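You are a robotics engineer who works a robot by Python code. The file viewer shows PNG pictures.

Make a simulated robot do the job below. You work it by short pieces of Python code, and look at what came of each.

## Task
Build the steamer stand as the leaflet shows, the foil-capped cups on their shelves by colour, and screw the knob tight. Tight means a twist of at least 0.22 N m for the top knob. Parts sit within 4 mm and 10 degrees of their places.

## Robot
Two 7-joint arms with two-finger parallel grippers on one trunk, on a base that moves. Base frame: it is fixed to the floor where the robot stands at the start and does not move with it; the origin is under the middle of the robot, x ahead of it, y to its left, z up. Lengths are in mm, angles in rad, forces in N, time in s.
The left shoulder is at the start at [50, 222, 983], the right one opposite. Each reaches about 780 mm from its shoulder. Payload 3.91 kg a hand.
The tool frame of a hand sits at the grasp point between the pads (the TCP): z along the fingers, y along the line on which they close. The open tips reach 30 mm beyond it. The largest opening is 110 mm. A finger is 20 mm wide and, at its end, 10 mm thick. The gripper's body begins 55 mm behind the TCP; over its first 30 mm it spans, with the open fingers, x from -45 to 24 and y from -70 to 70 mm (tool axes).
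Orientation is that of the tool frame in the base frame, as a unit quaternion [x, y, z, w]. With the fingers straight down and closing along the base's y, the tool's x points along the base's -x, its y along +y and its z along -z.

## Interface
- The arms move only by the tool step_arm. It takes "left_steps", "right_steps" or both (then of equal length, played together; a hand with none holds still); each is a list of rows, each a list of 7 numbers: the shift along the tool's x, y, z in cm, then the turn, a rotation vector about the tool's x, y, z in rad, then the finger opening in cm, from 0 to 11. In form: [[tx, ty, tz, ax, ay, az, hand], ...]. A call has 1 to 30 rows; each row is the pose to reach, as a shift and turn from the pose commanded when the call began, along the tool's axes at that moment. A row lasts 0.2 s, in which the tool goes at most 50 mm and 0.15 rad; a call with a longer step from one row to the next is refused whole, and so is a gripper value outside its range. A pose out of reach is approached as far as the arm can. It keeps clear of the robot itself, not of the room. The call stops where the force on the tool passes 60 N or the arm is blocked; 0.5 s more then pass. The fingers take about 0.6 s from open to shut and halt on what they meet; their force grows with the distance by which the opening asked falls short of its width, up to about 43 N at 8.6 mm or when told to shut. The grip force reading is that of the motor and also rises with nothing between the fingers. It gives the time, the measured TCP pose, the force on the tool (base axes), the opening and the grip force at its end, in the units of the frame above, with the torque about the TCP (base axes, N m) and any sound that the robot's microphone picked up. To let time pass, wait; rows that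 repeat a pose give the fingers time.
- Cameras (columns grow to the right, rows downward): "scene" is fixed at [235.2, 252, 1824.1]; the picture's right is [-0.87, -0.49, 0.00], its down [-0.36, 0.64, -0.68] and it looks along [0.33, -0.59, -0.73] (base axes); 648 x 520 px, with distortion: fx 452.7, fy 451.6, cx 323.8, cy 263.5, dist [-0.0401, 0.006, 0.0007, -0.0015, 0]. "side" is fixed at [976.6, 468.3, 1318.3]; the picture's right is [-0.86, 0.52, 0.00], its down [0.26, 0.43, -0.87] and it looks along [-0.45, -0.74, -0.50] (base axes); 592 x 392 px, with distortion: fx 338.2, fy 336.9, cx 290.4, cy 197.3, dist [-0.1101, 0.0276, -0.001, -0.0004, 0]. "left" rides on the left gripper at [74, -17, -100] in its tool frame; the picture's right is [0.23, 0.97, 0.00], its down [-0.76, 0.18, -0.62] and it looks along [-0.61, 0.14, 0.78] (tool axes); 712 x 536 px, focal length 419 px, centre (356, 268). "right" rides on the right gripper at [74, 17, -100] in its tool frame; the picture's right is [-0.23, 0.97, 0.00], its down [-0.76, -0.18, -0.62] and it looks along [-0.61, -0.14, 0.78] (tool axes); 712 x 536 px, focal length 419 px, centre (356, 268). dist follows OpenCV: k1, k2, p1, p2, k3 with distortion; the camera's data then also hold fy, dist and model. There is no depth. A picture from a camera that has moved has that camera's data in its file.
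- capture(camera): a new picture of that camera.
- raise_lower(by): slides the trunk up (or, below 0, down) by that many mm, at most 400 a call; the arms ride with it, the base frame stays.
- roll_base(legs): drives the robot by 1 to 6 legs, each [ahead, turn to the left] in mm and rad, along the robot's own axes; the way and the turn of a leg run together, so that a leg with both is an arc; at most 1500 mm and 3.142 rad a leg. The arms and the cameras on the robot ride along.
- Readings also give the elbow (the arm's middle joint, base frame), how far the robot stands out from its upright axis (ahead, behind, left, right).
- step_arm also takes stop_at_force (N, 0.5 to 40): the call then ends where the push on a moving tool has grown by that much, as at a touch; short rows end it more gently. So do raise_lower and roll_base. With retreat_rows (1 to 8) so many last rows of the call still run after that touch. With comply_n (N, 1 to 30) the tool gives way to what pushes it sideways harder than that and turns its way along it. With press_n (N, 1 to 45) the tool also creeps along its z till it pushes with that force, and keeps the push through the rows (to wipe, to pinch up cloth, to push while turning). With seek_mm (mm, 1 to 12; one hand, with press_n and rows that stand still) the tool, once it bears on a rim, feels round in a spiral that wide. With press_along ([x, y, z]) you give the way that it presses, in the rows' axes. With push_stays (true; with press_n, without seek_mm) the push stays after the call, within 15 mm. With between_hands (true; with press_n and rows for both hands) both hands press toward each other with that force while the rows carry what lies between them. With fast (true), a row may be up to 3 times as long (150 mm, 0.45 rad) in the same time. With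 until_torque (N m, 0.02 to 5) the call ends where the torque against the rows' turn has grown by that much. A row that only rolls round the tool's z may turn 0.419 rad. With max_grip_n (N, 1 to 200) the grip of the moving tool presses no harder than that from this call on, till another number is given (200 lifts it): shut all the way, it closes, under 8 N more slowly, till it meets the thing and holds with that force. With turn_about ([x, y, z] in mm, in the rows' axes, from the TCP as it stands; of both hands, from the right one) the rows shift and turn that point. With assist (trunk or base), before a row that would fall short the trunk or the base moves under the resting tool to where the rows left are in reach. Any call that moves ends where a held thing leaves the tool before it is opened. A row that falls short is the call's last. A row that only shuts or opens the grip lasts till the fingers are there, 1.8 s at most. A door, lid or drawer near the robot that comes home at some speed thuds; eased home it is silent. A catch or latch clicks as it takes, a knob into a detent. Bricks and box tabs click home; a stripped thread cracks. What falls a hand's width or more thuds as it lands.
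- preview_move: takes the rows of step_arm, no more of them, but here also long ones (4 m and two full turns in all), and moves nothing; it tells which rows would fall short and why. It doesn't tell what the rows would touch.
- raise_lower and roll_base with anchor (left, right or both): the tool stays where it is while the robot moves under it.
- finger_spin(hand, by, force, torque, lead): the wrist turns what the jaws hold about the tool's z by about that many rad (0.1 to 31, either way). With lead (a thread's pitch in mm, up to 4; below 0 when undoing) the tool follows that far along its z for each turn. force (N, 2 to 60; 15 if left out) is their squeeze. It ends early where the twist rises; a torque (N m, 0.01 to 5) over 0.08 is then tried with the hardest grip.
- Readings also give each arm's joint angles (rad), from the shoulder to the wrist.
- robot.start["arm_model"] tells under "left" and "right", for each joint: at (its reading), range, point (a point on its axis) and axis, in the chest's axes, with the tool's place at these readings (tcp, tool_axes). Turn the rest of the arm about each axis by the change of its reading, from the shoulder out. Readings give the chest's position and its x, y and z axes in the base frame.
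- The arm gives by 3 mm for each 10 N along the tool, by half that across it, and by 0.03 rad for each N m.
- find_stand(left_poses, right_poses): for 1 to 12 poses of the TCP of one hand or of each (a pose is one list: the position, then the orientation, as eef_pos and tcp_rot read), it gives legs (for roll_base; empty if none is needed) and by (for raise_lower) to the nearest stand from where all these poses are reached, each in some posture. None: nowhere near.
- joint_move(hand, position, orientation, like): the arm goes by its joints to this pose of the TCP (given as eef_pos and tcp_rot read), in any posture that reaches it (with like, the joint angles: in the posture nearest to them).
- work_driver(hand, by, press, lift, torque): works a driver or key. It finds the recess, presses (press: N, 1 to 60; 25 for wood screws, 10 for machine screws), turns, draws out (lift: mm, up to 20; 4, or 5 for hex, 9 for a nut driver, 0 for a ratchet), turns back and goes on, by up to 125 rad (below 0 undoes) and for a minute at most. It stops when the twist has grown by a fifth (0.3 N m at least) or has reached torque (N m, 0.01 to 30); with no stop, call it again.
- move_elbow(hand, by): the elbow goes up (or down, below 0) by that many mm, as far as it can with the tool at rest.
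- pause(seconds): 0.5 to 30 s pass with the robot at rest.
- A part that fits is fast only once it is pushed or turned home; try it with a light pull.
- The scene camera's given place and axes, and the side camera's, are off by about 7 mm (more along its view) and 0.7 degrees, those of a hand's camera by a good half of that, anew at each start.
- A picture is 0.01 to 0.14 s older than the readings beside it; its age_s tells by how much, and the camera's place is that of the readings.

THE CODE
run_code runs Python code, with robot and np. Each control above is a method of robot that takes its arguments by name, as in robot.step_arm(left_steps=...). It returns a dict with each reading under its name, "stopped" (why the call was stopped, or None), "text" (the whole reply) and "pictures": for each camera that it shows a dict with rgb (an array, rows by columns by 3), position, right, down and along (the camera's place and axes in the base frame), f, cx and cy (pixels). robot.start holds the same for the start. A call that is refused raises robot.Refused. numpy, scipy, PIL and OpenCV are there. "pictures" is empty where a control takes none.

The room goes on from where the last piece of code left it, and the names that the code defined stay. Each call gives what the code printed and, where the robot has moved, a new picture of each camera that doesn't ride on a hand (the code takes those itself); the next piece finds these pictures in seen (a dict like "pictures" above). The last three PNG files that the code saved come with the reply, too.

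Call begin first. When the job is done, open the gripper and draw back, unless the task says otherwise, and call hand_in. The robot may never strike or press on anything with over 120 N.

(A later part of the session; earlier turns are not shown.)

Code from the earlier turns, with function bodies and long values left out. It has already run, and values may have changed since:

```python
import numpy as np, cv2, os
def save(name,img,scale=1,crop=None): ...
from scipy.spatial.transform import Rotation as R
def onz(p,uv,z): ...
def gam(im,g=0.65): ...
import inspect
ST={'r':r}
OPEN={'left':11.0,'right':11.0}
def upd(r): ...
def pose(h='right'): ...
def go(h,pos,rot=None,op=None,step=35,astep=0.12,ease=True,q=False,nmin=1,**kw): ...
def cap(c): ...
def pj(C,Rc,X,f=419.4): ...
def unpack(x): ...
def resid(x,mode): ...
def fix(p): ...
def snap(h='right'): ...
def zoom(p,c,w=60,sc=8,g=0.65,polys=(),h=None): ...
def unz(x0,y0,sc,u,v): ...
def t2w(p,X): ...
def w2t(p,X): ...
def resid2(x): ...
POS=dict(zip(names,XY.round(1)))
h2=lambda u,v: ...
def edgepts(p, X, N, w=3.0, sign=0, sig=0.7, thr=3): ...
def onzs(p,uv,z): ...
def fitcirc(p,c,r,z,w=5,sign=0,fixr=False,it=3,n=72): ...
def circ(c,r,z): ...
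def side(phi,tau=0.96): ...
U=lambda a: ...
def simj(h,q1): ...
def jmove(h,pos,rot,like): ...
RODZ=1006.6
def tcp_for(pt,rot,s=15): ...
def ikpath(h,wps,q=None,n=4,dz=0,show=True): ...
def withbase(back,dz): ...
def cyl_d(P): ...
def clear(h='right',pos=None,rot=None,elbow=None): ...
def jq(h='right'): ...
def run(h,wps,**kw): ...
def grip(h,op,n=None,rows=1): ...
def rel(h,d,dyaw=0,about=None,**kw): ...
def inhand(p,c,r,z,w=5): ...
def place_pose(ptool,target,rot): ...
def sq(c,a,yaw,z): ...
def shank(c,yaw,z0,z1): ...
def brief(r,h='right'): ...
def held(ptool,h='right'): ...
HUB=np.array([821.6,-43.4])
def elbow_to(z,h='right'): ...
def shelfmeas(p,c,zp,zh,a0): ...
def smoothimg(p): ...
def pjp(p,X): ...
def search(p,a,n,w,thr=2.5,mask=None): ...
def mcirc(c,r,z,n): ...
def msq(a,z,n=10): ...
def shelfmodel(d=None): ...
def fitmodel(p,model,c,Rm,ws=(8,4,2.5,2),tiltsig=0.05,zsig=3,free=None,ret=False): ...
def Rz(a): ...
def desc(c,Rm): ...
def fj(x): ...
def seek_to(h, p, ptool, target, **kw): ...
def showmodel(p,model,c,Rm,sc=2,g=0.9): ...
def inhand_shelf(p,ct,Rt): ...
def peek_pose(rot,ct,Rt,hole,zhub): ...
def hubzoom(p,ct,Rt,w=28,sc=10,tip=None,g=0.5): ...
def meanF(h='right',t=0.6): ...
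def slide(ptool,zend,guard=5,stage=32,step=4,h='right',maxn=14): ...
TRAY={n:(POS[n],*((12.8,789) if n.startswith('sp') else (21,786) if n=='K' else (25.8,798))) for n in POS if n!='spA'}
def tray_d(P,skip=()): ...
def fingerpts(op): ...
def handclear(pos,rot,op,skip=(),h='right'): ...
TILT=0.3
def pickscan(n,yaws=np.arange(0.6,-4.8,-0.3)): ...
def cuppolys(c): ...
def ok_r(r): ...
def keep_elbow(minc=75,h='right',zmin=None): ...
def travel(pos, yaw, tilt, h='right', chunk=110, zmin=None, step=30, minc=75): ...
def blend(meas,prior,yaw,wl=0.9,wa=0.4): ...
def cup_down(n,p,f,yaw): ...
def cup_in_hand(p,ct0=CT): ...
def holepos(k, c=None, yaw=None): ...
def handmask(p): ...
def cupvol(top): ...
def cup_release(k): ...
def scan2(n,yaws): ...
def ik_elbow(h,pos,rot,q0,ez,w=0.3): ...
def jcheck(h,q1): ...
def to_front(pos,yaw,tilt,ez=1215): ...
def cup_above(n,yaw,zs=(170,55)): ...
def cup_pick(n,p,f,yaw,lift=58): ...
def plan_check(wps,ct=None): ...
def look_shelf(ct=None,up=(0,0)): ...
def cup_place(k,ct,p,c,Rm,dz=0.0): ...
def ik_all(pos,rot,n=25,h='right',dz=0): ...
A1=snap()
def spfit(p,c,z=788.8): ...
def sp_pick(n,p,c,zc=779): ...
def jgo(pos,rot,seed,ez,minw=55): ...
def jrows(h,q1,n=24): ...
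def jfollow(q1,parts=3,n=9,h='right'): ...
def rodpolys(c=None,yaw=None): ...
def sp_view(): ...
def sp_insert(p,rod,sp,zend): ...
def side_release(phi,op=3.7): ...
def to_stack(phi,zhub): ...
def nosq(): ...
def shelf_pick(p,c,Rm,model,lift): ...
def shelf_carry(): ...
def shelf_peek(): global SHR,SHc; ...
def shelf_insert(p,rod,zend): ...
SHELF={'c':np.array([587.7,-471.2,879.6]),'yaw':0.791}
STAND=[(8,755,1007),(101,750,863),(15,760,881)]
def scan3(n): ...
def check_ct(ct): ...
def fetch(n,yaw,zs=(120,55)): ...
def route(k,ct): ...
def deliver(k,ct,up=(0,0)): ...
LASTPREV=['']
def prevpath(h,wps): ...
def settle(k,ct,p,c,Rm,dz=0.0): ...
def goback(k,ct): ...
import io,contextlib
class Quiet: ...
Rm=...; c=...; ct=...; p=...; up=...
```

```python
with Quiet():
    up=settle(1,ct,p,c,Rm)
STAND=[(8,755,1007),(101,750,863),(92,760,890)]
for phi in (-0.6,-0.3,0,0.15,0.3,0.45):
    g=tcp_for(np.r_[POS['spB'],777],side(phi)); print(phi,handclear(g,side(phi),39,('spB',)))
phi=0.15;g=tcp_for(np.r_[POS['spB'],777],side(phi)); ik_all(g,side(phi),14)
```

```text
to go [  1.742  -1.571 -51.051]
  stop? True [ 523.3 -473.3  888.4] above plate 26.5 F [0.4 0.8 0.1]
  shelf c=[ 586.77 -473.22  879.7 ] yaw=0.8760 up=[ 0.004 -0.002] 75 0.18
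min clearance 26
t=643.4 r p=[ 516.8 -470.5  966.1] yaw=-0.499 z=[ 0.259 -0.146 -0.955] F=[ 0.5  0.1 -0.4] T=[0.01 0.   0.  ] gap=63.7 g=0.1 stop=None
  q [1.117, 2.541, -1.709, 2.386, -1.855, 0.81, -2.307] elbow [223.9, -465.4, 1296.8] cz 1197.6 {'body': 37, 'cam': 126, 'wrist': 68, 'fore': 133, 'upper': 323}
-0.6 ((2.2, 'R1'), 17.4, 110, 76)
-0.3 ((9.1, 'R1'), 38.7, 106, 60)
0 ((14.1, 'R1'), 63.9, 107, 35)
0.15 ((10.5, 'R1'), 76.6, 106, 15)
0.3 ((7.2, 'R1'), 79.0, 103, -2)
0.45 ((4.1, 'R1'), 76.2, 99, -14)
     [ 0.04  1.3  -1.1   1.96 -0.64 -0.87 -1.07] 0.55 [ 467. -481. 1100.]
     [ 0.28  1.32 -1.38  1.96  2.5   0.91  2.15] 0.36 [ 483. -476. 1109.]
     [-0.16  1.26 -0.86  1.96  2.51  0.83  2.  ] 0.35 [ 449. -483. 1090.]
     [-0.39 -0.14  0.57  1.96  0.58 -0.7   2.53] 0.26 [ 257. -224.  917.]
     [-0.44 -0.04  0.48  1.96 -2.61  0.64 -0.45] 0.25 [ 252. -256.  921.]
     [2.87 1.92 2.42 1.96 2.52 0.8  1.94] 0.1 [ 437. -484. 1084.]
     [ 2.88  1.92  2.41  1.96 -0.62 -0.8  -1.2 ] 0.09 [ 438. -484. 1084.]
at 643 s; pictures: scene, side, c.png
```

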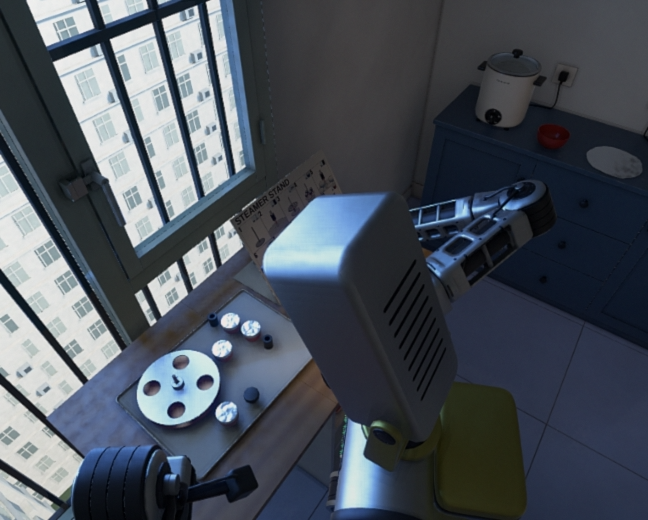

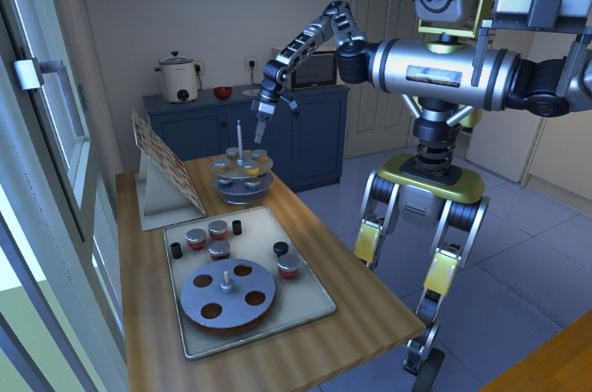

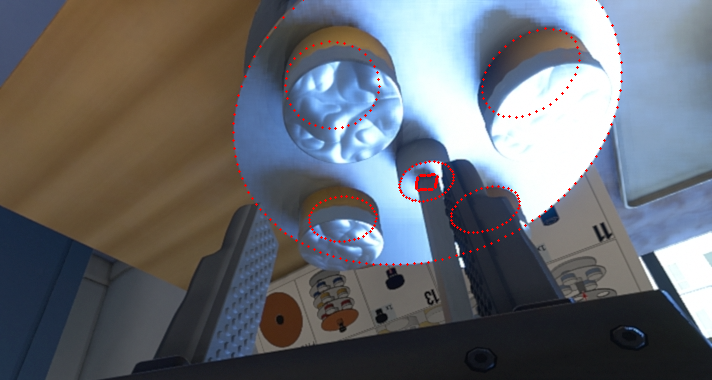

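```python
with Quiet():
    travel([530,-478,1030],-0.8,0.15); travel([560,-480,1100],-1.3,0.0)
    OPEN['right']=4.0
    assert run('right',[([620,-420,1105],side(1.3,0.6)),([700,-290,1095],side(0.9))])
phi=0.0; g=tcp_for(np.r_[POS['spB'],777],side(phi))
wps=[([740,-240,980],side(0.3)),(g+[20,10,110],side(phi)),(g+[0,0,70],side(phi)),(g,side(phi))]
back=[(g+[0,0,70],side(phi)),(g+[20,10,110],side(phi)),([740,-240,980],side(0.3)),([700,-290,1095],side(0.9)),([575,-510,1100],side(1.2))]
ikpath('right',wps); prevpath('right',wps); prevpath('right',wps+back)
```

```text
min clearance 81
t=650.6 r p=[ 699.6 -292.1 1093.5] yaw=-2.240 z=[ 0.509  0.644 -0.571] F=[-0.1  1.2  0.2] T=[0.   0.01 0.  ] gap=39.8 g=0.0 stop=None
  q [1.058, 2.114, -1.255, 2.155, -0.627, 0.567, -1.007] elbow [338.2, -504.8, 1270.9] cz 1198.9 {'body': 141, 'cam': 188, 'wrist': 135, 'fore': 153, 'upper': 282}
[ 740 -240  980] [ 1.921  1.761 -2.353  2.335 -2.862  0.715  1.243] 0.2 0.0 elbow [ 426. -508. 1171.]
[ 711. -255.  896.] [-0.089 -0.401  0.742  2.28  -2.862  1.091 -0.584] 6.4 0.0 elbow [ 312. -125.  919.]
[ 691. -265.  856.] [-0.335 -0.247  0.578  2.214 -2.862  0.88  -0.35 ] 0.1 0.0 elbow [ 261. -188.  918.]
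[ 691. -265.  786.] [-0.386 -0.183  0.514  1.977 -2.832  0.62  -0.334] 0.1 0.03 elbow [ 253. -210.  920.]
5 every row is in reach
13 every row is in reach
at 651 s; pictures: scene, side
```

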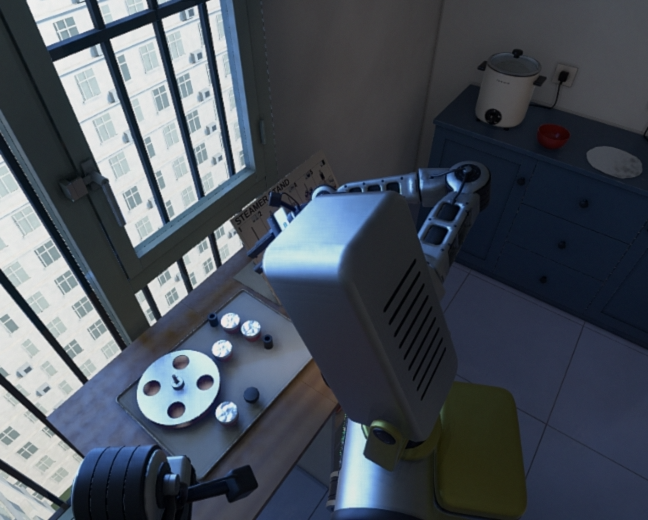

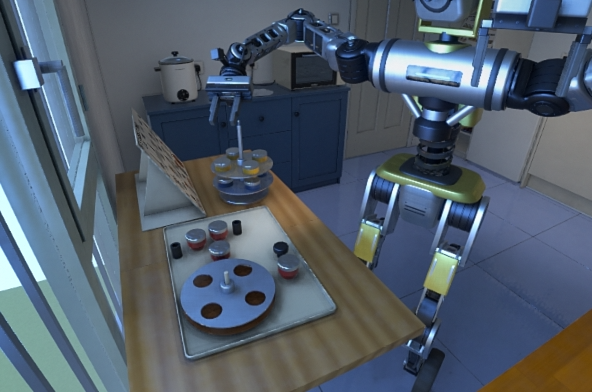

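```python
def run_small(wps,chunk=60,minc=40):
    for p1,r1 in wps:
        p0,r0=pose(); p1=np.array(p1,float); w=(r0.inv()*r1).as_rotvec(); n=max(1,int(np.ceil(max(np.linalg.norm(p1-p0)/chunk,np.linalg.norm(w)/0.35))))
        for t in np.linspace(0,1,n+1)[1:]:
            r=go('right',p0+(p1-p0)*t,r0*R.from_rotvec(w*t),q=True,step=25); jq()
            assert ok_r(r),r['text']; c=clear(); assert min(c['fore'],c['upper'])>minc
    brief(ST['r'])
run_small(wps[:3])
A1=snap(); c=spfit(A1,POS['spB'])
save('a.png',zoom(A1,(356,180),356,2,h=180,polys=[(circ(c,12.8,788.8),(255,0,0))]))
```

```text
q [0.731, 2.096, -1.147, 2.271, -0.778, 0.147, -0.757] elbow [370.5, -498.7, 1305.5] cz 1198.9 {'body': 122, 'cam': 170, 'wrist': 124, 'fore': 133, 'upper': 285}
  q [0.017, 2.147, -0.73, 2.33, -0.62, -0.377, -0.667] elbow [458.7, -455.5, 1349.1] cz 1196.7 {'body': 115, 'cam': 166, 'wrist': 126, 'fore': 131, 'upper': 283}
  q [-0.367, 2.101, -0.424, 2.34, -0.298, -0.7, -0.815] elbow [512.6, -442.5, 1323.4] cz 1196.7 {'body': 118, 'cam': 171, 'wrist': 139, 'fore': 142, 'upper': 256}
  q [-0.656, 1.943, -0.206, 2.342, -0.218, -0.951, -0.92] elbow [524.5, -455.4, 1266.2] cz 1196.7 {'body': 84, 'cam': 160, 'wrist': 117, 'fore': 128, 'upper': 206}
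  q [-1.162, 1.908, 0.176, 2.285, -0.227, -1.169, -0.857] elbow [547.3, -446.2, 1219.3] cz 1196.7 {'body': 57, 'cam': 127, 'wrist': 92, 'fore': 108, 'upper': 157}
  q [-1.162, 2.225, -0.014, 2.272, -0.23, -1.267, -0.492] elbow [604.3, -381.9, 1248.8] cz 1197.0 {'body': 51, 'cam': 118, 'wrist': 84, 'fore': 113, 'upper': 197}
Traceback (most recent call last):
  File "code91", line 9, in <module>
    run_small(wps[:3])
    ~~~~~~~~~^^^^^^^^^
  File "code91", line 7, in run_small
    assert ok_r(r),r['text']; c=clear(); assert min(c['fore'],c['upper'])>minc
           ~~~~^^^
AssertionError: time_s: 657.5
left_eef_pos: [431.3, 231.2, 1250.7]
left_tcp_rot: [-0.297, 0.955, 0.0, -0.002]
left_contact_force: [0.1, -0.9, -0.7]
left_wrist_torque: [-0.04, -0.01, -0.01]
left_finger_gap: 109.9
left_grasp_force: 0.0
left_joint angles: [2.313, 0.866, -1.47, 2.065, -0.794, 1.887, -1.534]
left_elbow: [270.6, 452.6, 1338.7]
right_eef_pos: [707.6, -259.7, 885.8]
right_tcp_rot: [0.887, -0.001, 0.462, 0.0]
right_contact_force: [0.0, 0.4, 0.5]
right_wrist_torque: [-0.01, 0.03, 0.01]
right_finger_gap: 39.8
right_grasp_force: 0.0
right_joint angles: [-1.162, 2.225, -0.014, 2.272, -0.23, -1.267, -0.492]
right_elbow: [604.3, -381.9, 1248.8]
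right hand out of reach, approached as far as the arm can: row 2 (row 2: joint 1 at its end (1 is at the shoulder); short by 14.0 mm and 0.0 rad)
right joints allow a turn about the tool's z of: [3.665, -2.618]
trunk travel left (down, up): [-439.0, 44.0]
robot x, y, heading: [233.7, -30.8, 0.355]
stands out: [403.0, 293.0, 497.0, 533.0]
chest position: [233.9, -30.1, 1197.0]
chest axes: [[0.939, 0.3439, 0.0001], [-0.3439, 0.939, 0.0002], [0.0, -0.0002, 1.0]]
at 658 s; pictures: scene, side
```

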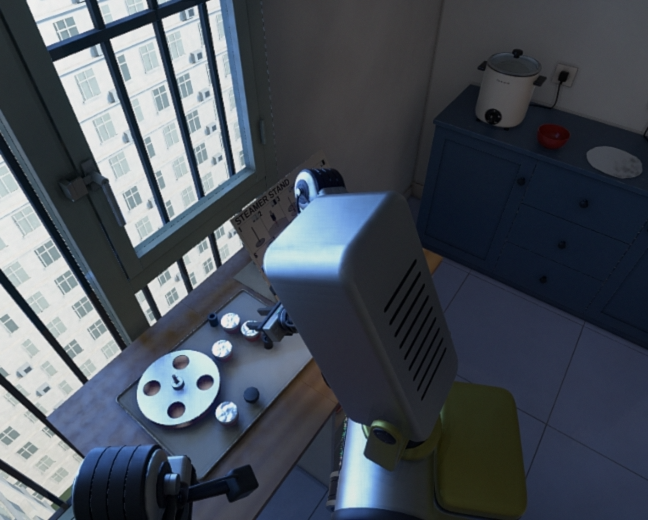

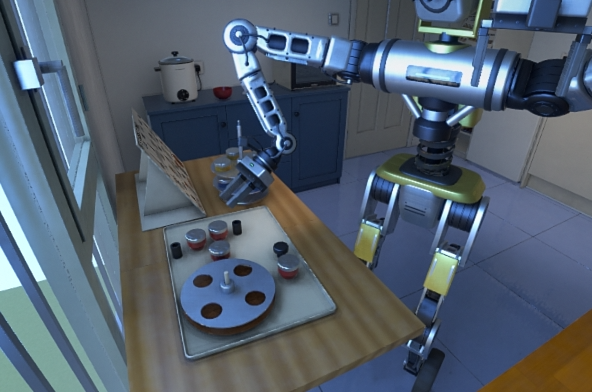

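```python
r=rel('right',[-5,-3,35],q=True); jq(); print(ok_r(r))
r=upd(robot.raise_lower(by=-75)); brief(r); jq()
prevpath('right',[(g+[0,0,60],side(phi)),(g,side(phi))])
A1=snap(); c=spfit(A1,POS['spB'])
save('a.png',zoom(A1,(356,180),356,2,h=180,polys=[(circ(c,12.8,788.8),(255,0,0))]))
```

```text
q [-0.976, 2.225, -0.141, 2.367, -0.218, -1.243, -0.511] elbow [590.1, -391.0, 1283.6] cz 1199.9 {'body': 57, 'cam': 140, 'wrist': 99, 'fore': 134, 'upper': 225}
True
t=660.2 r p=[ 701.6 -262.6  844.7] yaw=-3.142 z=[ 0.819  0.    -0.573] F=[0.4 0.3 0. ] T=[ 0.03 -0.01  0.04] gap=39.8 g=0.1 stop=None
  q [-0.962, 2.234, -0.154, 2.374, -0.215, -1.241, -0.504] elbow [589.0, -386.0, 1214.5] cz 1122.8 {'body': 37, 'cam': 90, 'wrist': 67, 'fore': 88, 'upper': 162}
2 every row is in reach
  spacer [ 705.41 -265.06  788.8 ] 61 0.42
at 660 s; pictures: scene, side, a.png
```

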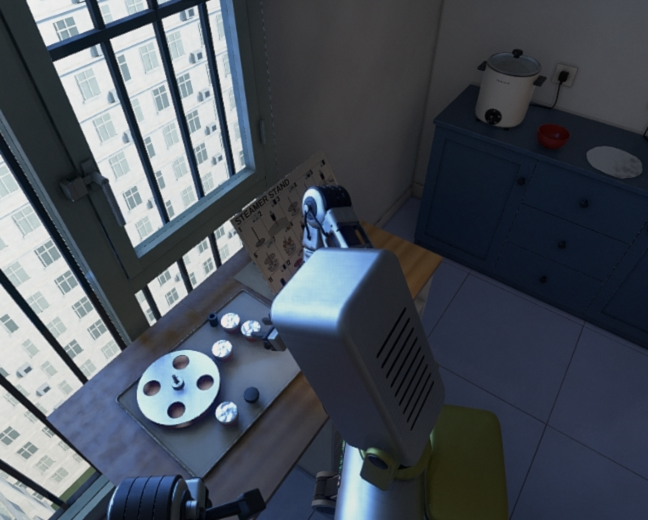

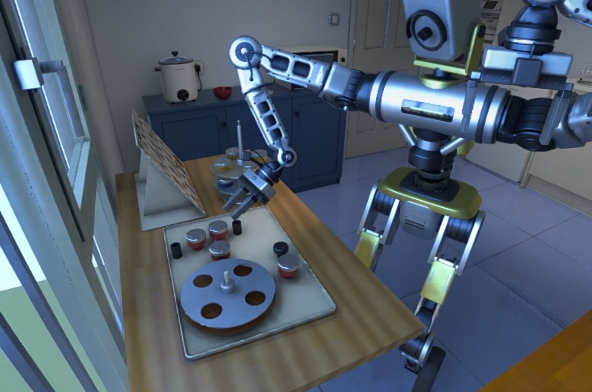

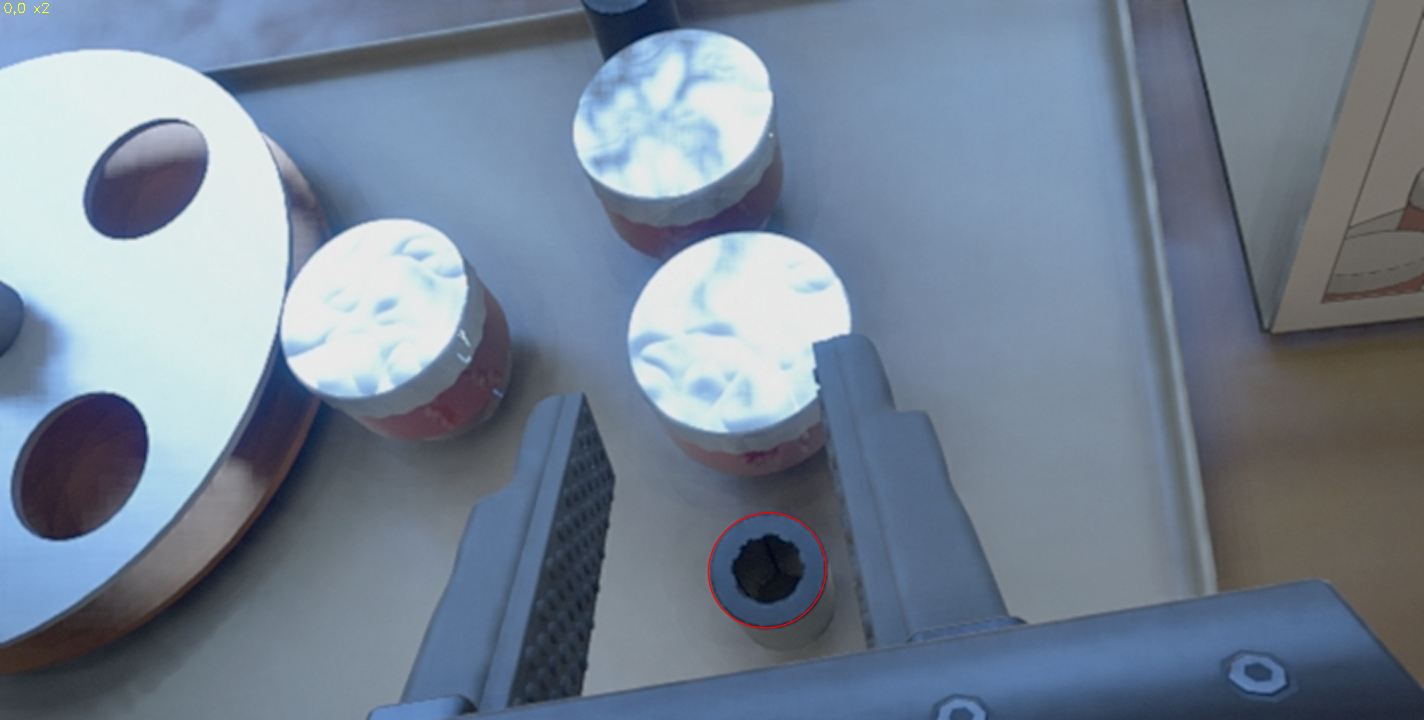

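```python
d=np.r_[c[:2],0]-t2w(A1,[0,0,15]); d[2]=0
r=rel('right',d,q=True); assert ok_r(r)
r=upd(robot.raise_lower(by=-28)); brief(r); jq()
A1=snap(); c=spfit(A1,c)
p,TOPt=sp_pick('spB',A1,c,zc=777.5)
c=t2w(p,TOPt)
save('a.png',zoom(p,(356,230),70,5,polys=[(circ(c,12.6,c[2]),(255,0,0)),(circ(c,12.6,c[2]-35.3),(0,255,0))]))
```

```text
t=661.8 r p=[ 692.9 -264.7  815.6] yaw=3.139 z=[ 0.819 -0.003 -0.573] F=[-0.1  0.1 -1.2] T=[-0.01  0.01  0.  ] gap=39.8 g=0.0 stop=None
  q [-0.956, 2.222, -0.18, 2.393, -0.239, -1.26, -0.503] elbow [584.8, -389.4, 1180.9] cz 1093.4 {'body': 35, 'cam': 77, 'wrist': 55, 'fore': 75, 'upper': 130}
  spacer [ 705.05 -265.33  788.8 ] 60 0.43
  spacer [ 704.53 -266.42  788.8 ] 65 0.36
t=664.8 r p=[ 692.9 -265.7  785.1] yaw=3.139 z=[ 0.819 -0.003 -0.573] F=[-0.4  0.   0.3] T=[ 0.05  0.02 -0.01] gap=39.8 g=0.0 stop=None
  q [-1.148, 2.19, -0.054, 2.311, -0.272, -1.299, -0.503] elbow [599.0, -392.7, 1149.9] cz 1093.5 {'body': 34, 'cam': 67, 'wrist': 52, 'fore': 59, 'upper': 101}
  spacer [ 704.99 -266.18  788.8 ] 66 0.4
  in tool [9.612 0.15  8.358]
t=666.0 r p=[ 693.3 -265.6  785.1] yaw=3.136 z=[ 0.819 -0.005 -0.573] F=[-0.6  0.2  0.6] T=[-0.03  0.01 -0.02] gap=24.6 g=24.4 stop=None
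  spacer [ 705.36 -265.87  788.8 ] 46 0.35
  in tool [ 9.588 -0.144  8.311]
  spacer [ 705.34 -266.16  864.9 ] 42 0.4
  in tool [ 9.688 -0.16   8.453]
at 669 s; pictures: scene, side, a.png
```

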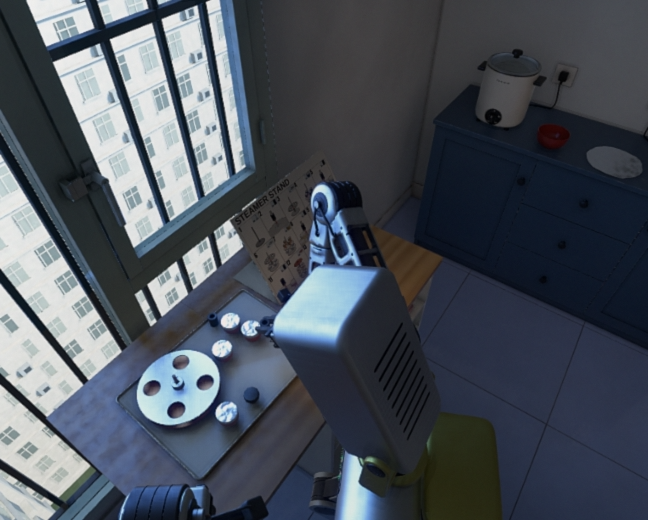

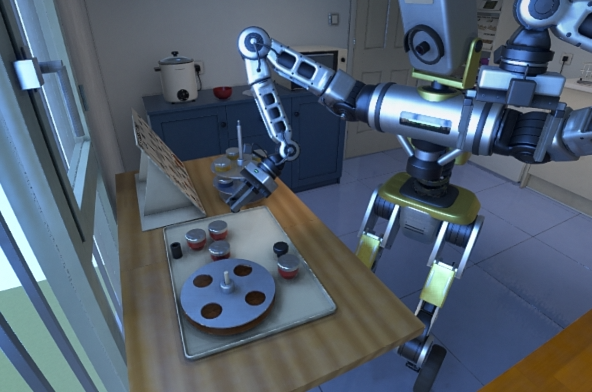

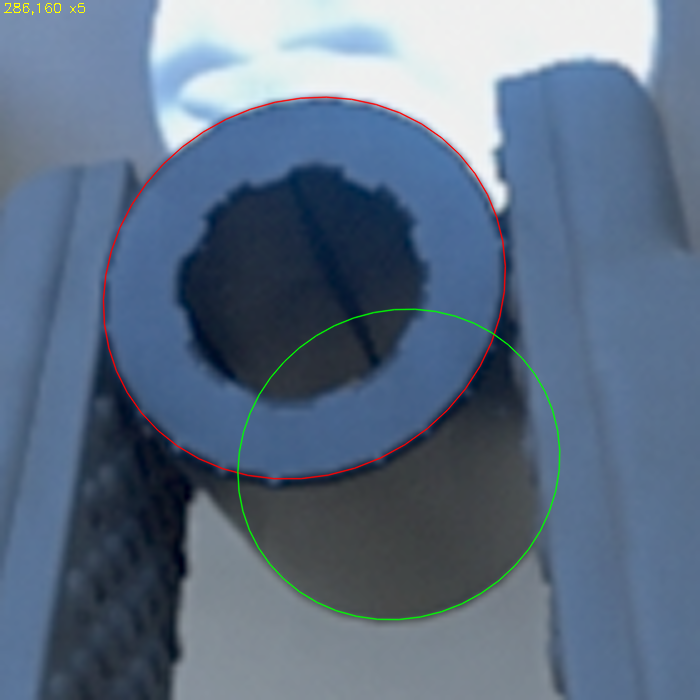

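```python
with Quiet():
    rel('right',[20,12,0],q=True)
    r=upd(robot.raise_lower(by=105)); jq()
    back=[([740,-240,990],side(0.3)),([700,-290,1095],side(0.9)),([575,-510,1105],side(1.2))]
    prevpath('right',back); assert 'every row' in LASTPREV[0]
    run_small(back,chunk=70)
    B1,rod,sp=sp_view()
```

```text
6 every row is in reach
rod (array([ 588.007, -471.608]), np.float64(3.8394677230184), 56)
held [ 567.602 -521.767 1049.215] (array([ 567.735, -521.689]), np.float64(12.60980948443048), 60) (array([ 567.848, -521.881]), np.float64(7.65544816672478), 63)
min clearance 88
t=682.7 r p=[ 562.5 -532.9 1045.9] yaw=-1.941 z=[ 0.297  0.765 -0.572] F=[0.  0.8 0. ] T=[0.02 0.01 0.01] gap=24.6 g=24.2 stop=None
  q [1.593, 2.26, -1.728, 1.339, -0.613, 1.655, -1.803] elbow [278.7, -508.3, 1191.0] cz 1201.1 {'body': 125, 'cam': 161, 'wrist': 138, 'fore': 209, 'upper': 279}
at 683 s; pictures: scene, side, a.png
```

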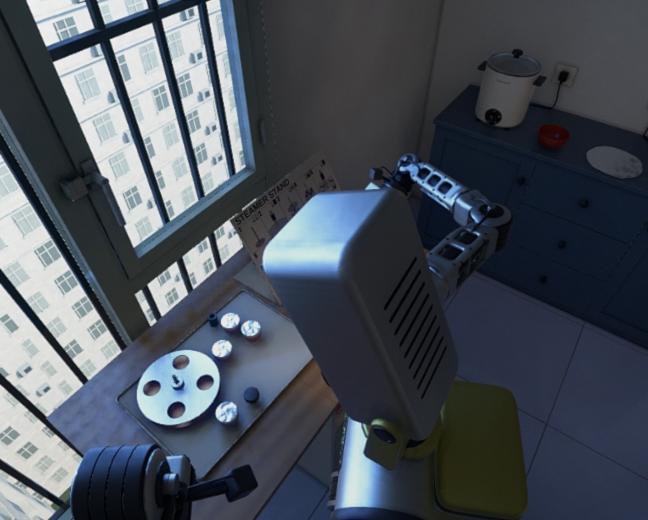

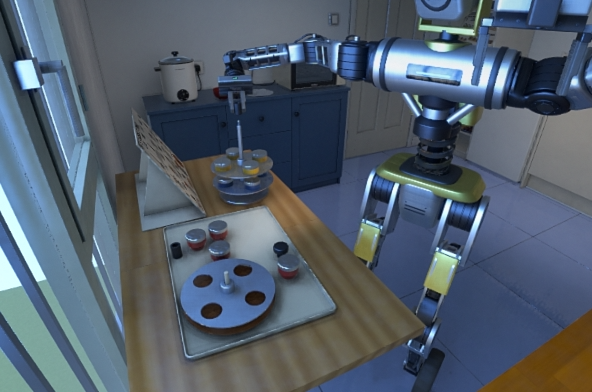

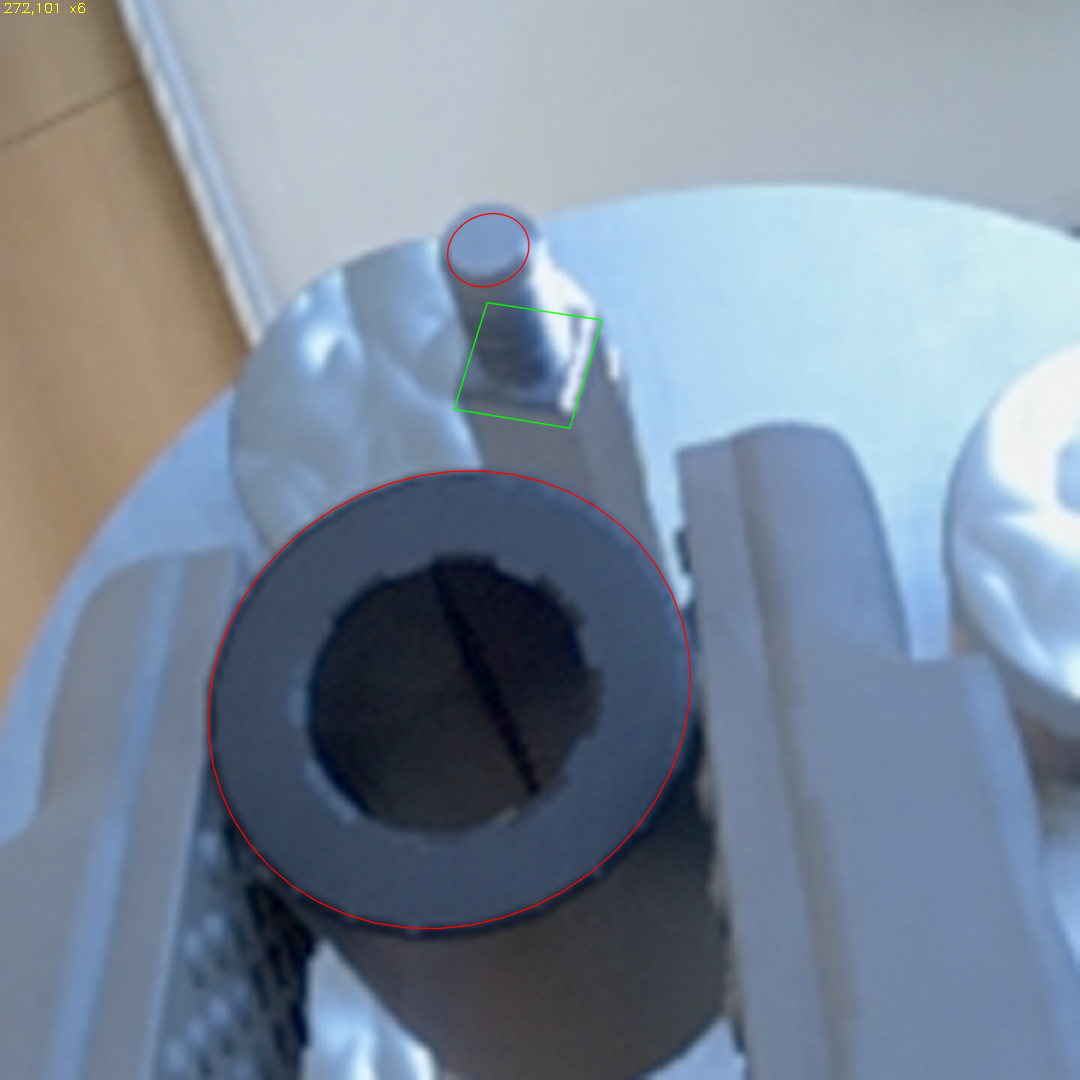

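```python
rod=onz(B1,unz(272,101,6,487,239),RODZ)[:2]; print(rod)
with Quiet():
    ok=sp_insert(B1,rod,sp,914.5)
p=snap(); print(ok,t2w(p,TOPt)); save('a.png',gam(p['rgb'][:360],0.8),1)
assert ok and abs(t2w(p,TOPt)[2]-914.5)<2.5
with Quiet():
    p=side_release(1.2); save('c.png',gam(p['rgb'][:360],0.8),1)
    STAND.append((13,760,915))
    D1=to_stack(1.65,802.3)
c,Rm,n,m=fitmodel(D1,nosq(),np.r_[HUB,802.3],Rz(1.425),ws=(12,8,4,2.5,2)); print(desc(c,Rm),n,m)
save('b.png',showmodel(D1,shelfmodel(),c,Rm))
g=tcp_for(c+[0,0,-1.4],side(1.65),20); print(handclear(g,side(1.65),42,('stack','peg')))
```

```text
[ 588.394 -470.804]
  at [ 588.7 -473.2  976.5] F [ 0.6 -0.1 -0.3] T [-0.03 -0.01  0.02] elb [283.3, -508.8, 1175.2] 
  at [ 586.5 -470.4  936.4] F [ 0.1 -0.6 -0.6] T [-0.01 -0.02 -0.01] elb [292.4, -510.6, 1161.0] 
  at [ 588.7 -471.1  922.6] F [-0.4 -0.3 -0.5] T [0.   0.03 0.03] elb [297.8, -510.2, 1151.2] 
top at [ 588.445 -471.797  914.207]
min clearance 15
t=697.2 r p=[ 584.1 -483.4  911.1] yaw=-1.942 z=[ 0.297  0.764 -0.572] F=[-0.1  0.5  0.6] T=[-0.03 -0.04  0.01] gap=24.6 g=24.2 stop=stopped in row 9 (right hand): the force on the tool changed by as much as was asked; the commanded pose now lies on the row's line, as far along as the tool got
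   > stopped in row 9 (right hand): the force on the tool changed by as much as was asked; the commanded pose now lies on the row's line, as far along as the tool got
  q [1.785, 2.197, -2.19, 1.388, -0.62, 1.344, -1.974] elbow [298.8, -508.0, 1148.2] cz 1193.3 {'body': 15, 'cam': 28, 'wrist': 39, 'fore': 102, 'upper': 250}
True [ 587.843 -472.35   914.445]
   elbow up [483.0, -489.0, 1188.0] -> [486.1, -488.3, 1197.9] {'body': 196, 'cam': 267, 'wrist': 207, 'fore': 142, 'upper': 155}
   elbow up [571.8, -427.1, 1163.7] -> [573.9, -424.5, 1203.9] {'body': 257, 'cam': 335, 'wrist': 274, 'fore': 151, 'upper': 143}
min clearance 103
t=713.7 r p=[825.5 -73.5 886.2] yaw=-1.492 z=[-0.063  0.812 -0.58 ] F=[ 0.4  0.1 -0.5] T=[0.04 0.03 0.01] gap=49.7 g=0.0 stop=None
  q [1.237, 0.864, -1.758, 1.086, -0.415, 0.897, -1.747] elbow [611.7, -353.7, 1128.4] cz 1203.2 {'body': 227, 'cam': 294, 'wrist': 225, 'fore': 116, 'upper': 106}
c=[822.52 -42.64 804.5 ] yaw=1.4222 up=[ 0.002 -0.002] 146 0.18601108310710948
((56.5, 'R3'), 20.5, 143, 211)
at 714 s; pictures: scene, side, a.png, c.png, b.png
```

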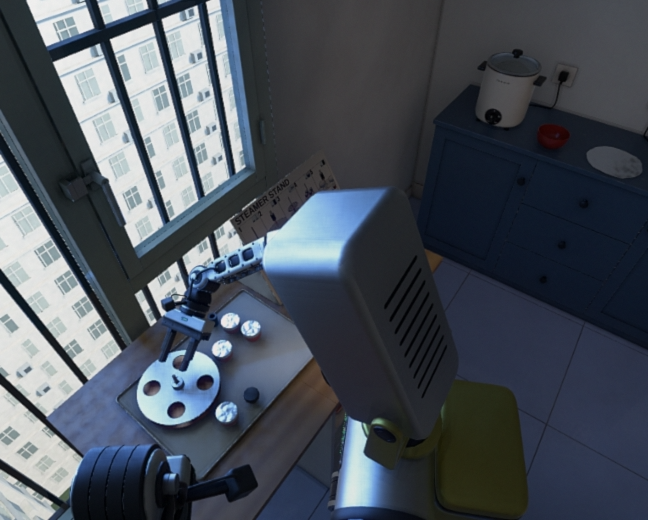

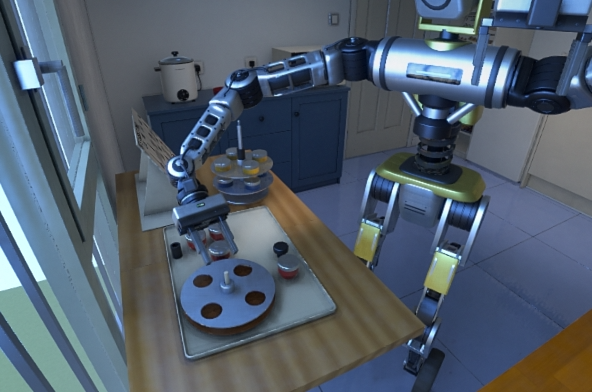

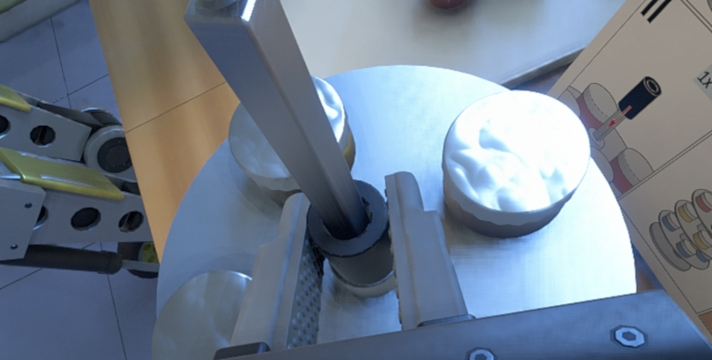

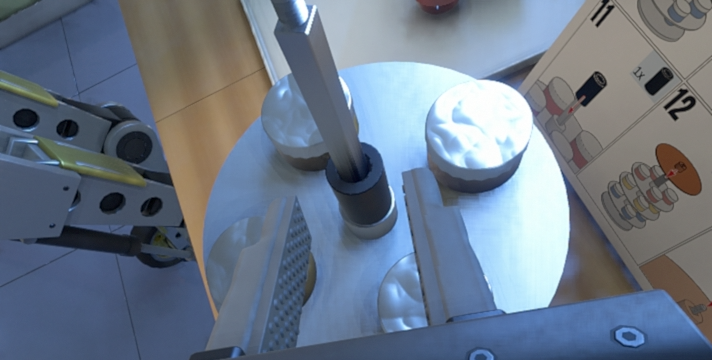

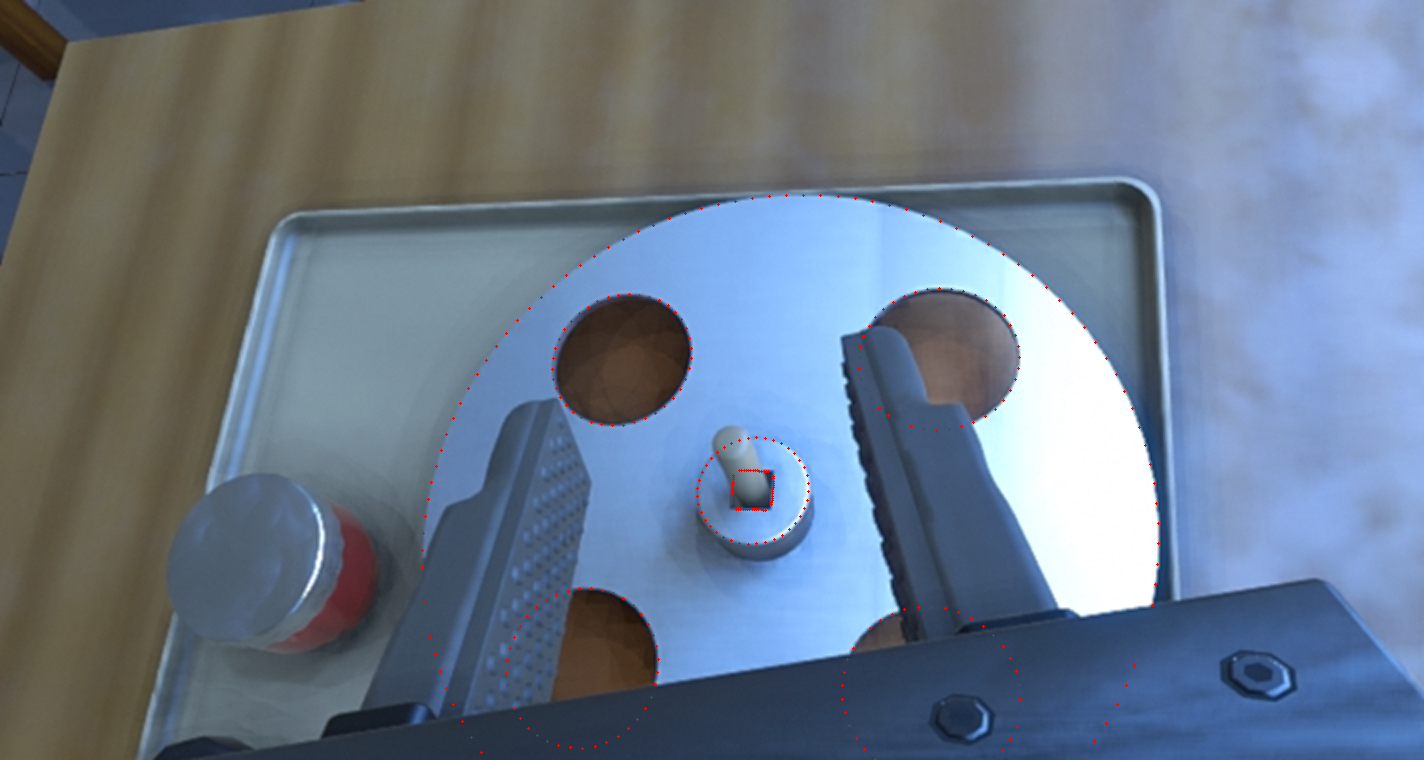

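```python
print(pose('right'))
print(c, STAND, TRAY)
D4,SHc,SHR=shelf_pick(D1,c,Rm,nosq(),58)
print(SHc, pose('right'))
```

```text
(array([825.5, -73.5, 886.2]), Rotation.from_matrix(array([[-0.047,  0.997, -0.063],
                            [ 0.578,  0.078,  0.812],
                            [ 0.815,  0.002, -0.58 ]])))
[822.521 -42.644 804.498] [(8, 755, 1007), (101, 750, 863), (92, 760, 890), (13, 760, 915)] {'spC': (array([ 879.2, -251. ]), 12.8, 789), 'R1': (array([ 757.5, -267.7]), 25.8, 798), 'R2': (array([ 821.3, -260.3]), 25.8, 798), 'R3': (array([ 786.5, -178.5]), 25.8, 798), 'R4': (array([669.3, -43.8]), 25.8, 798), 'K': (array([ 649.506, -113.191]), 21, 786), 'stack': (array([821.6, -43.4]), 102, 786), 'peg': (array([821.6, -43.4]), 15, 840)}
c=[822.64 -43.6  803.56] yaw=1.4196 up=[ 0.001 -0.005] 152 0.16
t=716.8 r p=[825.1 -57.5 811.2] yaw=-1.492 z=[-0.064  0.815 -0.575] F=[ 0.9 -0.5  0.3] T=[-0.01  0.    0.01] gap=42.2 g=0.0 stop=None
  q [1.059, 0.675, -1.682, 0.791, -0.37, 0.942, -1.901] elbow [613.6, -307.1, 1082.4] cz 1203.1 {'body': 234, 'cam': 285, 'wrist': 212, 'fore': 126, 'upper': 116}
c=[822.23 -42.31 802.79] yaw=1.4230 up=[ 0.002 -0.008] 175 0.18 [ 1.266 -1.333 18.515]
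t=718.0 r p=[822.9 -56.6 813.1] yaw=-1.490 z=[-0.066  0.814 -0.577] F=[-0.2  0.2 -0.2] T=[-0.03 -0.02  0.03] gap=29.0 g=43.0 stop=None
  lift F [-0.9  0.1 -2.7] [-0.01  0.01 -0.01]
  lift F [ 0.1 -0.2 -2.3] [-0.03  0.01 -0.02]
held c=[822.08 -42.89 860.43] yaw=1.4206 up=[-0.    -0.004] 166 0.2 [ 1.724 -0.285 18.666]
[ 1.724 -0.285 18.666] (array([823.3, -57.9, 869. ]), Rotation.from_matrix(array([[-0.046,  0.997, -0.067],
                            [ 0.576,  0.082,  0.813],
                            [ 0.816, -0.001, -0.578]])))
at 724 s; pictures: scene, side
```

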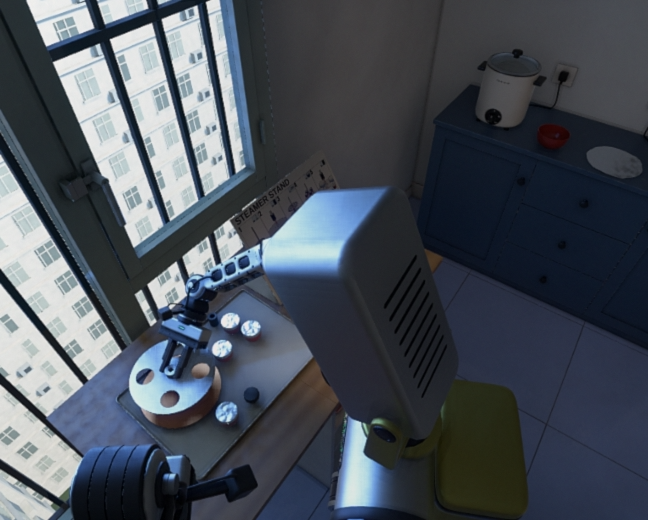

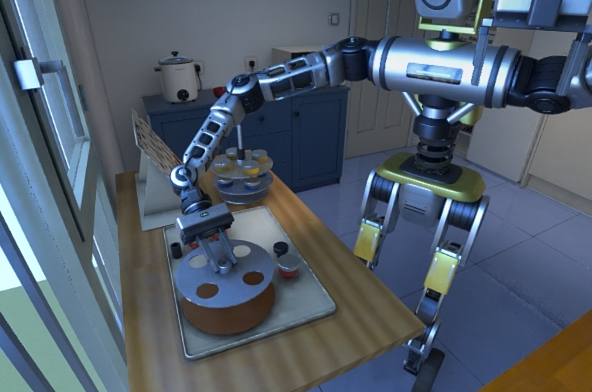

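```python
r=rel('right',[0,0,16],step=3,ease=False,stop_at_force=5)
print(meanF())
p=snap(); save(gam(p['rgb'],0.7),'a.png')
import inspect
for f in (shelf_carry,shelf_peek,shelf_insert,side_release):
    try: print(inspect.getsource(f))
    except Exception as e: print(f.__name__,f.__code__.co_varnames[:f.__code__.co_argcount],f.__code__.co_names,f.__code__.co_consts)
```

```text
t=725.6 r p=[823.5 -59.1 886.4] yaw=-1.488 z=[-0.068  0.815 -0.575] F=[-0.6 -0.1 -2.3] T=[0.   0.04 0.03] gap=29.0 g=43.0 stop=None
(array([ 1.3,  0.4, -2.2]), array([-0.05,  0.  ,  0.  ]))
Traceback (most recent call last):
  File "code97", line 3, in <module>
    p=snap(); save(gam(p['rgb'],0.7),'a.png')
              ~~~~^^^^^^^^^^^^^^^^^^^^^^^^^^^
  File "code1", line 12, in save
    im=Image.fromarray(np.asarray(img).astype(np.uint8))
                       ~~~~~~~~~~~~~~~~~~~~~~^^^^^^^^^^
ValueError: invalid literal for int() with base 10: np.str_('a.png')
at 726 s; pictures: scene, side
```

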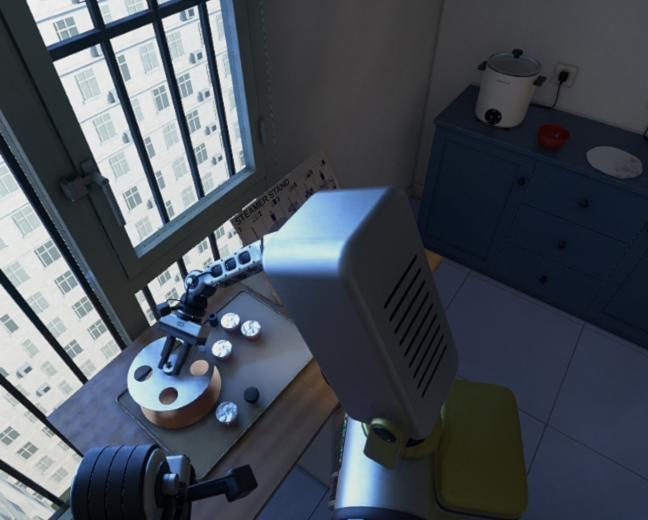

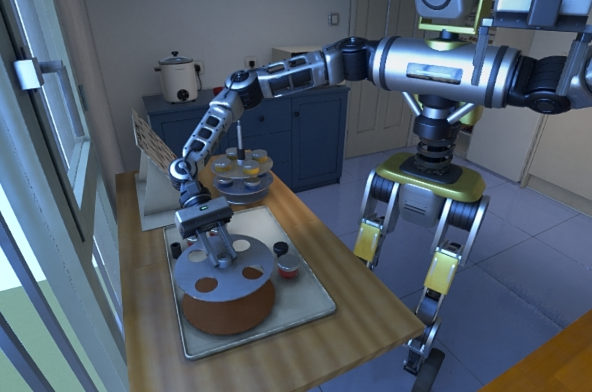

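```python
import inspect
save('a.png',gam(p['rgb'],0.7))
```

```text
<lambda> (u, v)
at 726 s; pictures: a.png
```

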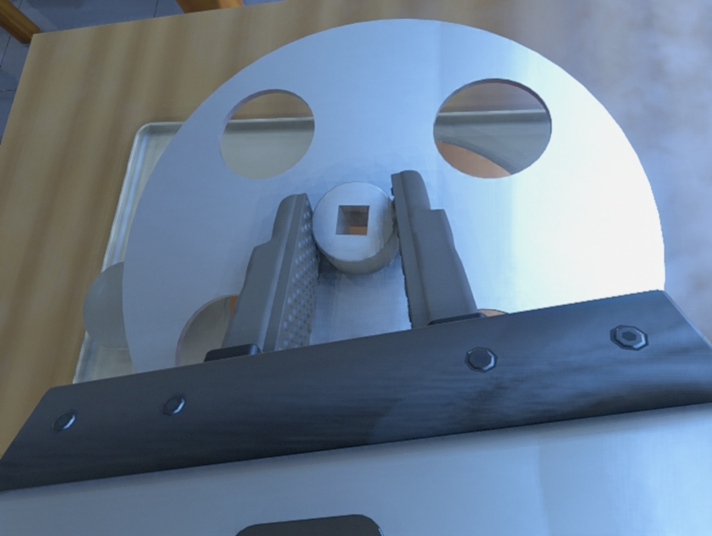

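```python
with Quiet():
    shelf_carry()
jq()
E1,rod=shelf_peek()
jq()
```

```text
min clearance 113
t=734.5 r p=[ 679.4 -339.3 1099.3] yaw=-1.888 z=[ 0.255  0.779 -0.573] F=[-0.6 -0.5 -2.7] T=[-0.02 -0.02  0.  ] gap=29.0 g=43.3 stop=None
  q [1.391, 2.039, -1.45, 1.859, -0.583, 1.136, -1.326] elbow [346.2, -517.1, 1226.2] cz 1201.4 {'body': 114, 'cam': 183, 'wrist': 121, 'fore': 155, 'upper': 257}
  q [1.391, 2.039, -1.45, 1.859, -0.583, 1.136, -1.326] elbow [346.2, -517.1, 1226.2] cz 1201.4 {'body': 114, 'cam': 183, 'wrist': 121, 'fore': 155, 'upper': 257}
  shelf c=[ 684.88 -323.51 1090.3 ] yaw=1.0236 up=[-0.001 -0.009] 208 0.23 tool [ 1.82 -0.03 18.81]
t=737.4 r p=[ 578.2 -561.7 1086.3] yaw=-2.121 z=[ 0.426  0.694 -0.58 ] F=[-0.4 -0.1 -2.2] T=[-0.06  0.02 -0.01] gap=29.0 g=42.8 stop=None
  q [1.475, 2.26, -1.604, 1.276, -0.532, 1.592, -1.691] elbow [276.4, -508.1, 1221.2] cz 1205.7 {'body': 161, 'cam': 209, 'wrist': 178, 'fore': 246, 'upper': 292}
t=738.6 r p=[ 578.4 -565.5 1052.7] yaw=-2.121 z=[ 0.426  0.694 -0.58 ] F=[ 0.4  0.4 -3. ] T=[-0.03 -0.04  0.02] gap=29.0 g=42.5 stop=None
  q [1.527, 2.243, -1.719, 1.248, -0.541, 1.557, -1.765] elbow [280.4, -509.9, 1210.0] cz 1205.7 {'body': 144, 'cam': 184, 'wrist': 161, 'fore': 229, 'upper': 286}
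  shelf c=[ 585.77 -551.86 1044.28] yaw=0.7901 up=[ 0.002 -0.001] 217 0.22 tool [ 1.86 -0.08 18.79]
rod (array([ 587.952, -470.536]), np.float64(2.9021173539698095), 60)
  q [1.527, 2.243, -1.719, 1.248, -0.541, 1.557, -1.765] elbow [280.4, -509.9, 1210.0] cz 1205.7 {'body': 144, 'cam': 184, 'wrist': 161, 'fore': 229, 'upper': 286}
at 739 s; pictures: scene, side, b.png
```

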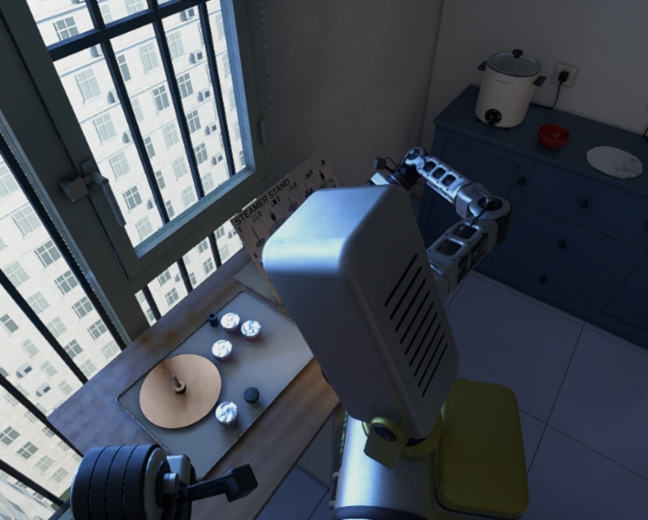

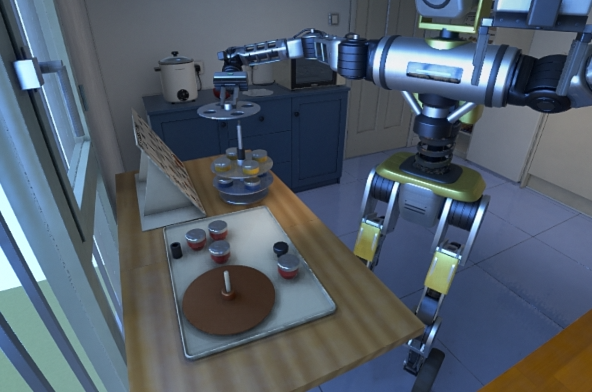

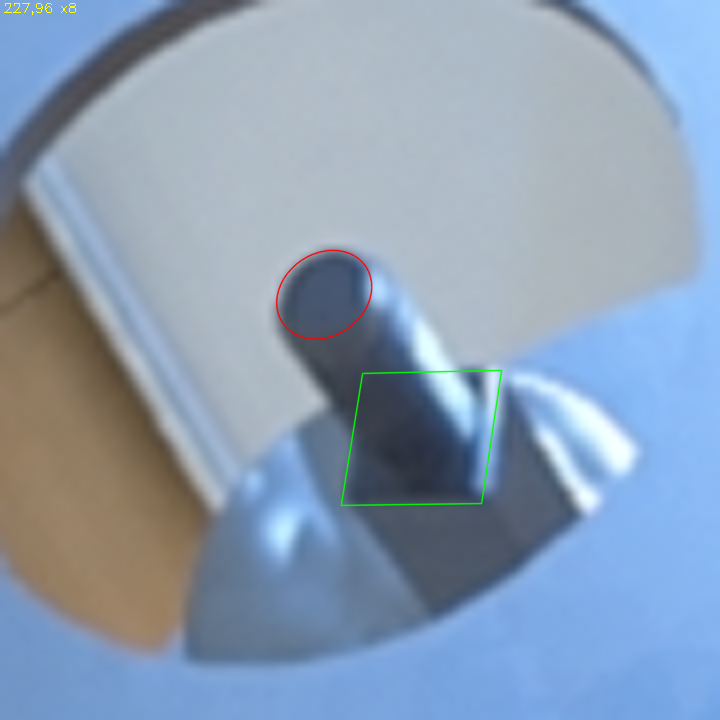

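```python
ok=shelf_insert(E1,rod,936.5); print(ok, held(SHc), meanF())
```

```text
t=743.9 r p=[ 579.5 -483.9 1026.2] yaw=-2.122 z=[ 0.428  0.694 -0.579] F=[-0.6  0.  -2.8] T=[-0.03  0.    0.  ] gap=29.0 g=43.1 stop=None
[ 587.807 -470.63  1016.708]
t=746.9 r p=[ 580.5 -485.3 1015.1] yaw=-2.119 z=[ 0.424  0.694 -0.582] F=[-1.3  2.7 -2.8] T=[0.04 0.07 0.06] gap=29.0 g=43.0 stop=stopped in row 12 (right hand): the force on the tool changed by as much as was asked; the commanded pose now lies on the row's line, as far along as the tool got
   > stopped in row 12 (right hand): the force on the tool changed by as much as was asked; the commanded pose now lies on the row's line, as far along as the tool got
[ 588.378 -472.151 1006.108]
False [ 588.964 -471.295 1005.682] (array([-0.9,  2.3, -2.8]), array([0.02, 0.07, 0.03]))
at 748 s; pictures: scene, side, a.png
```

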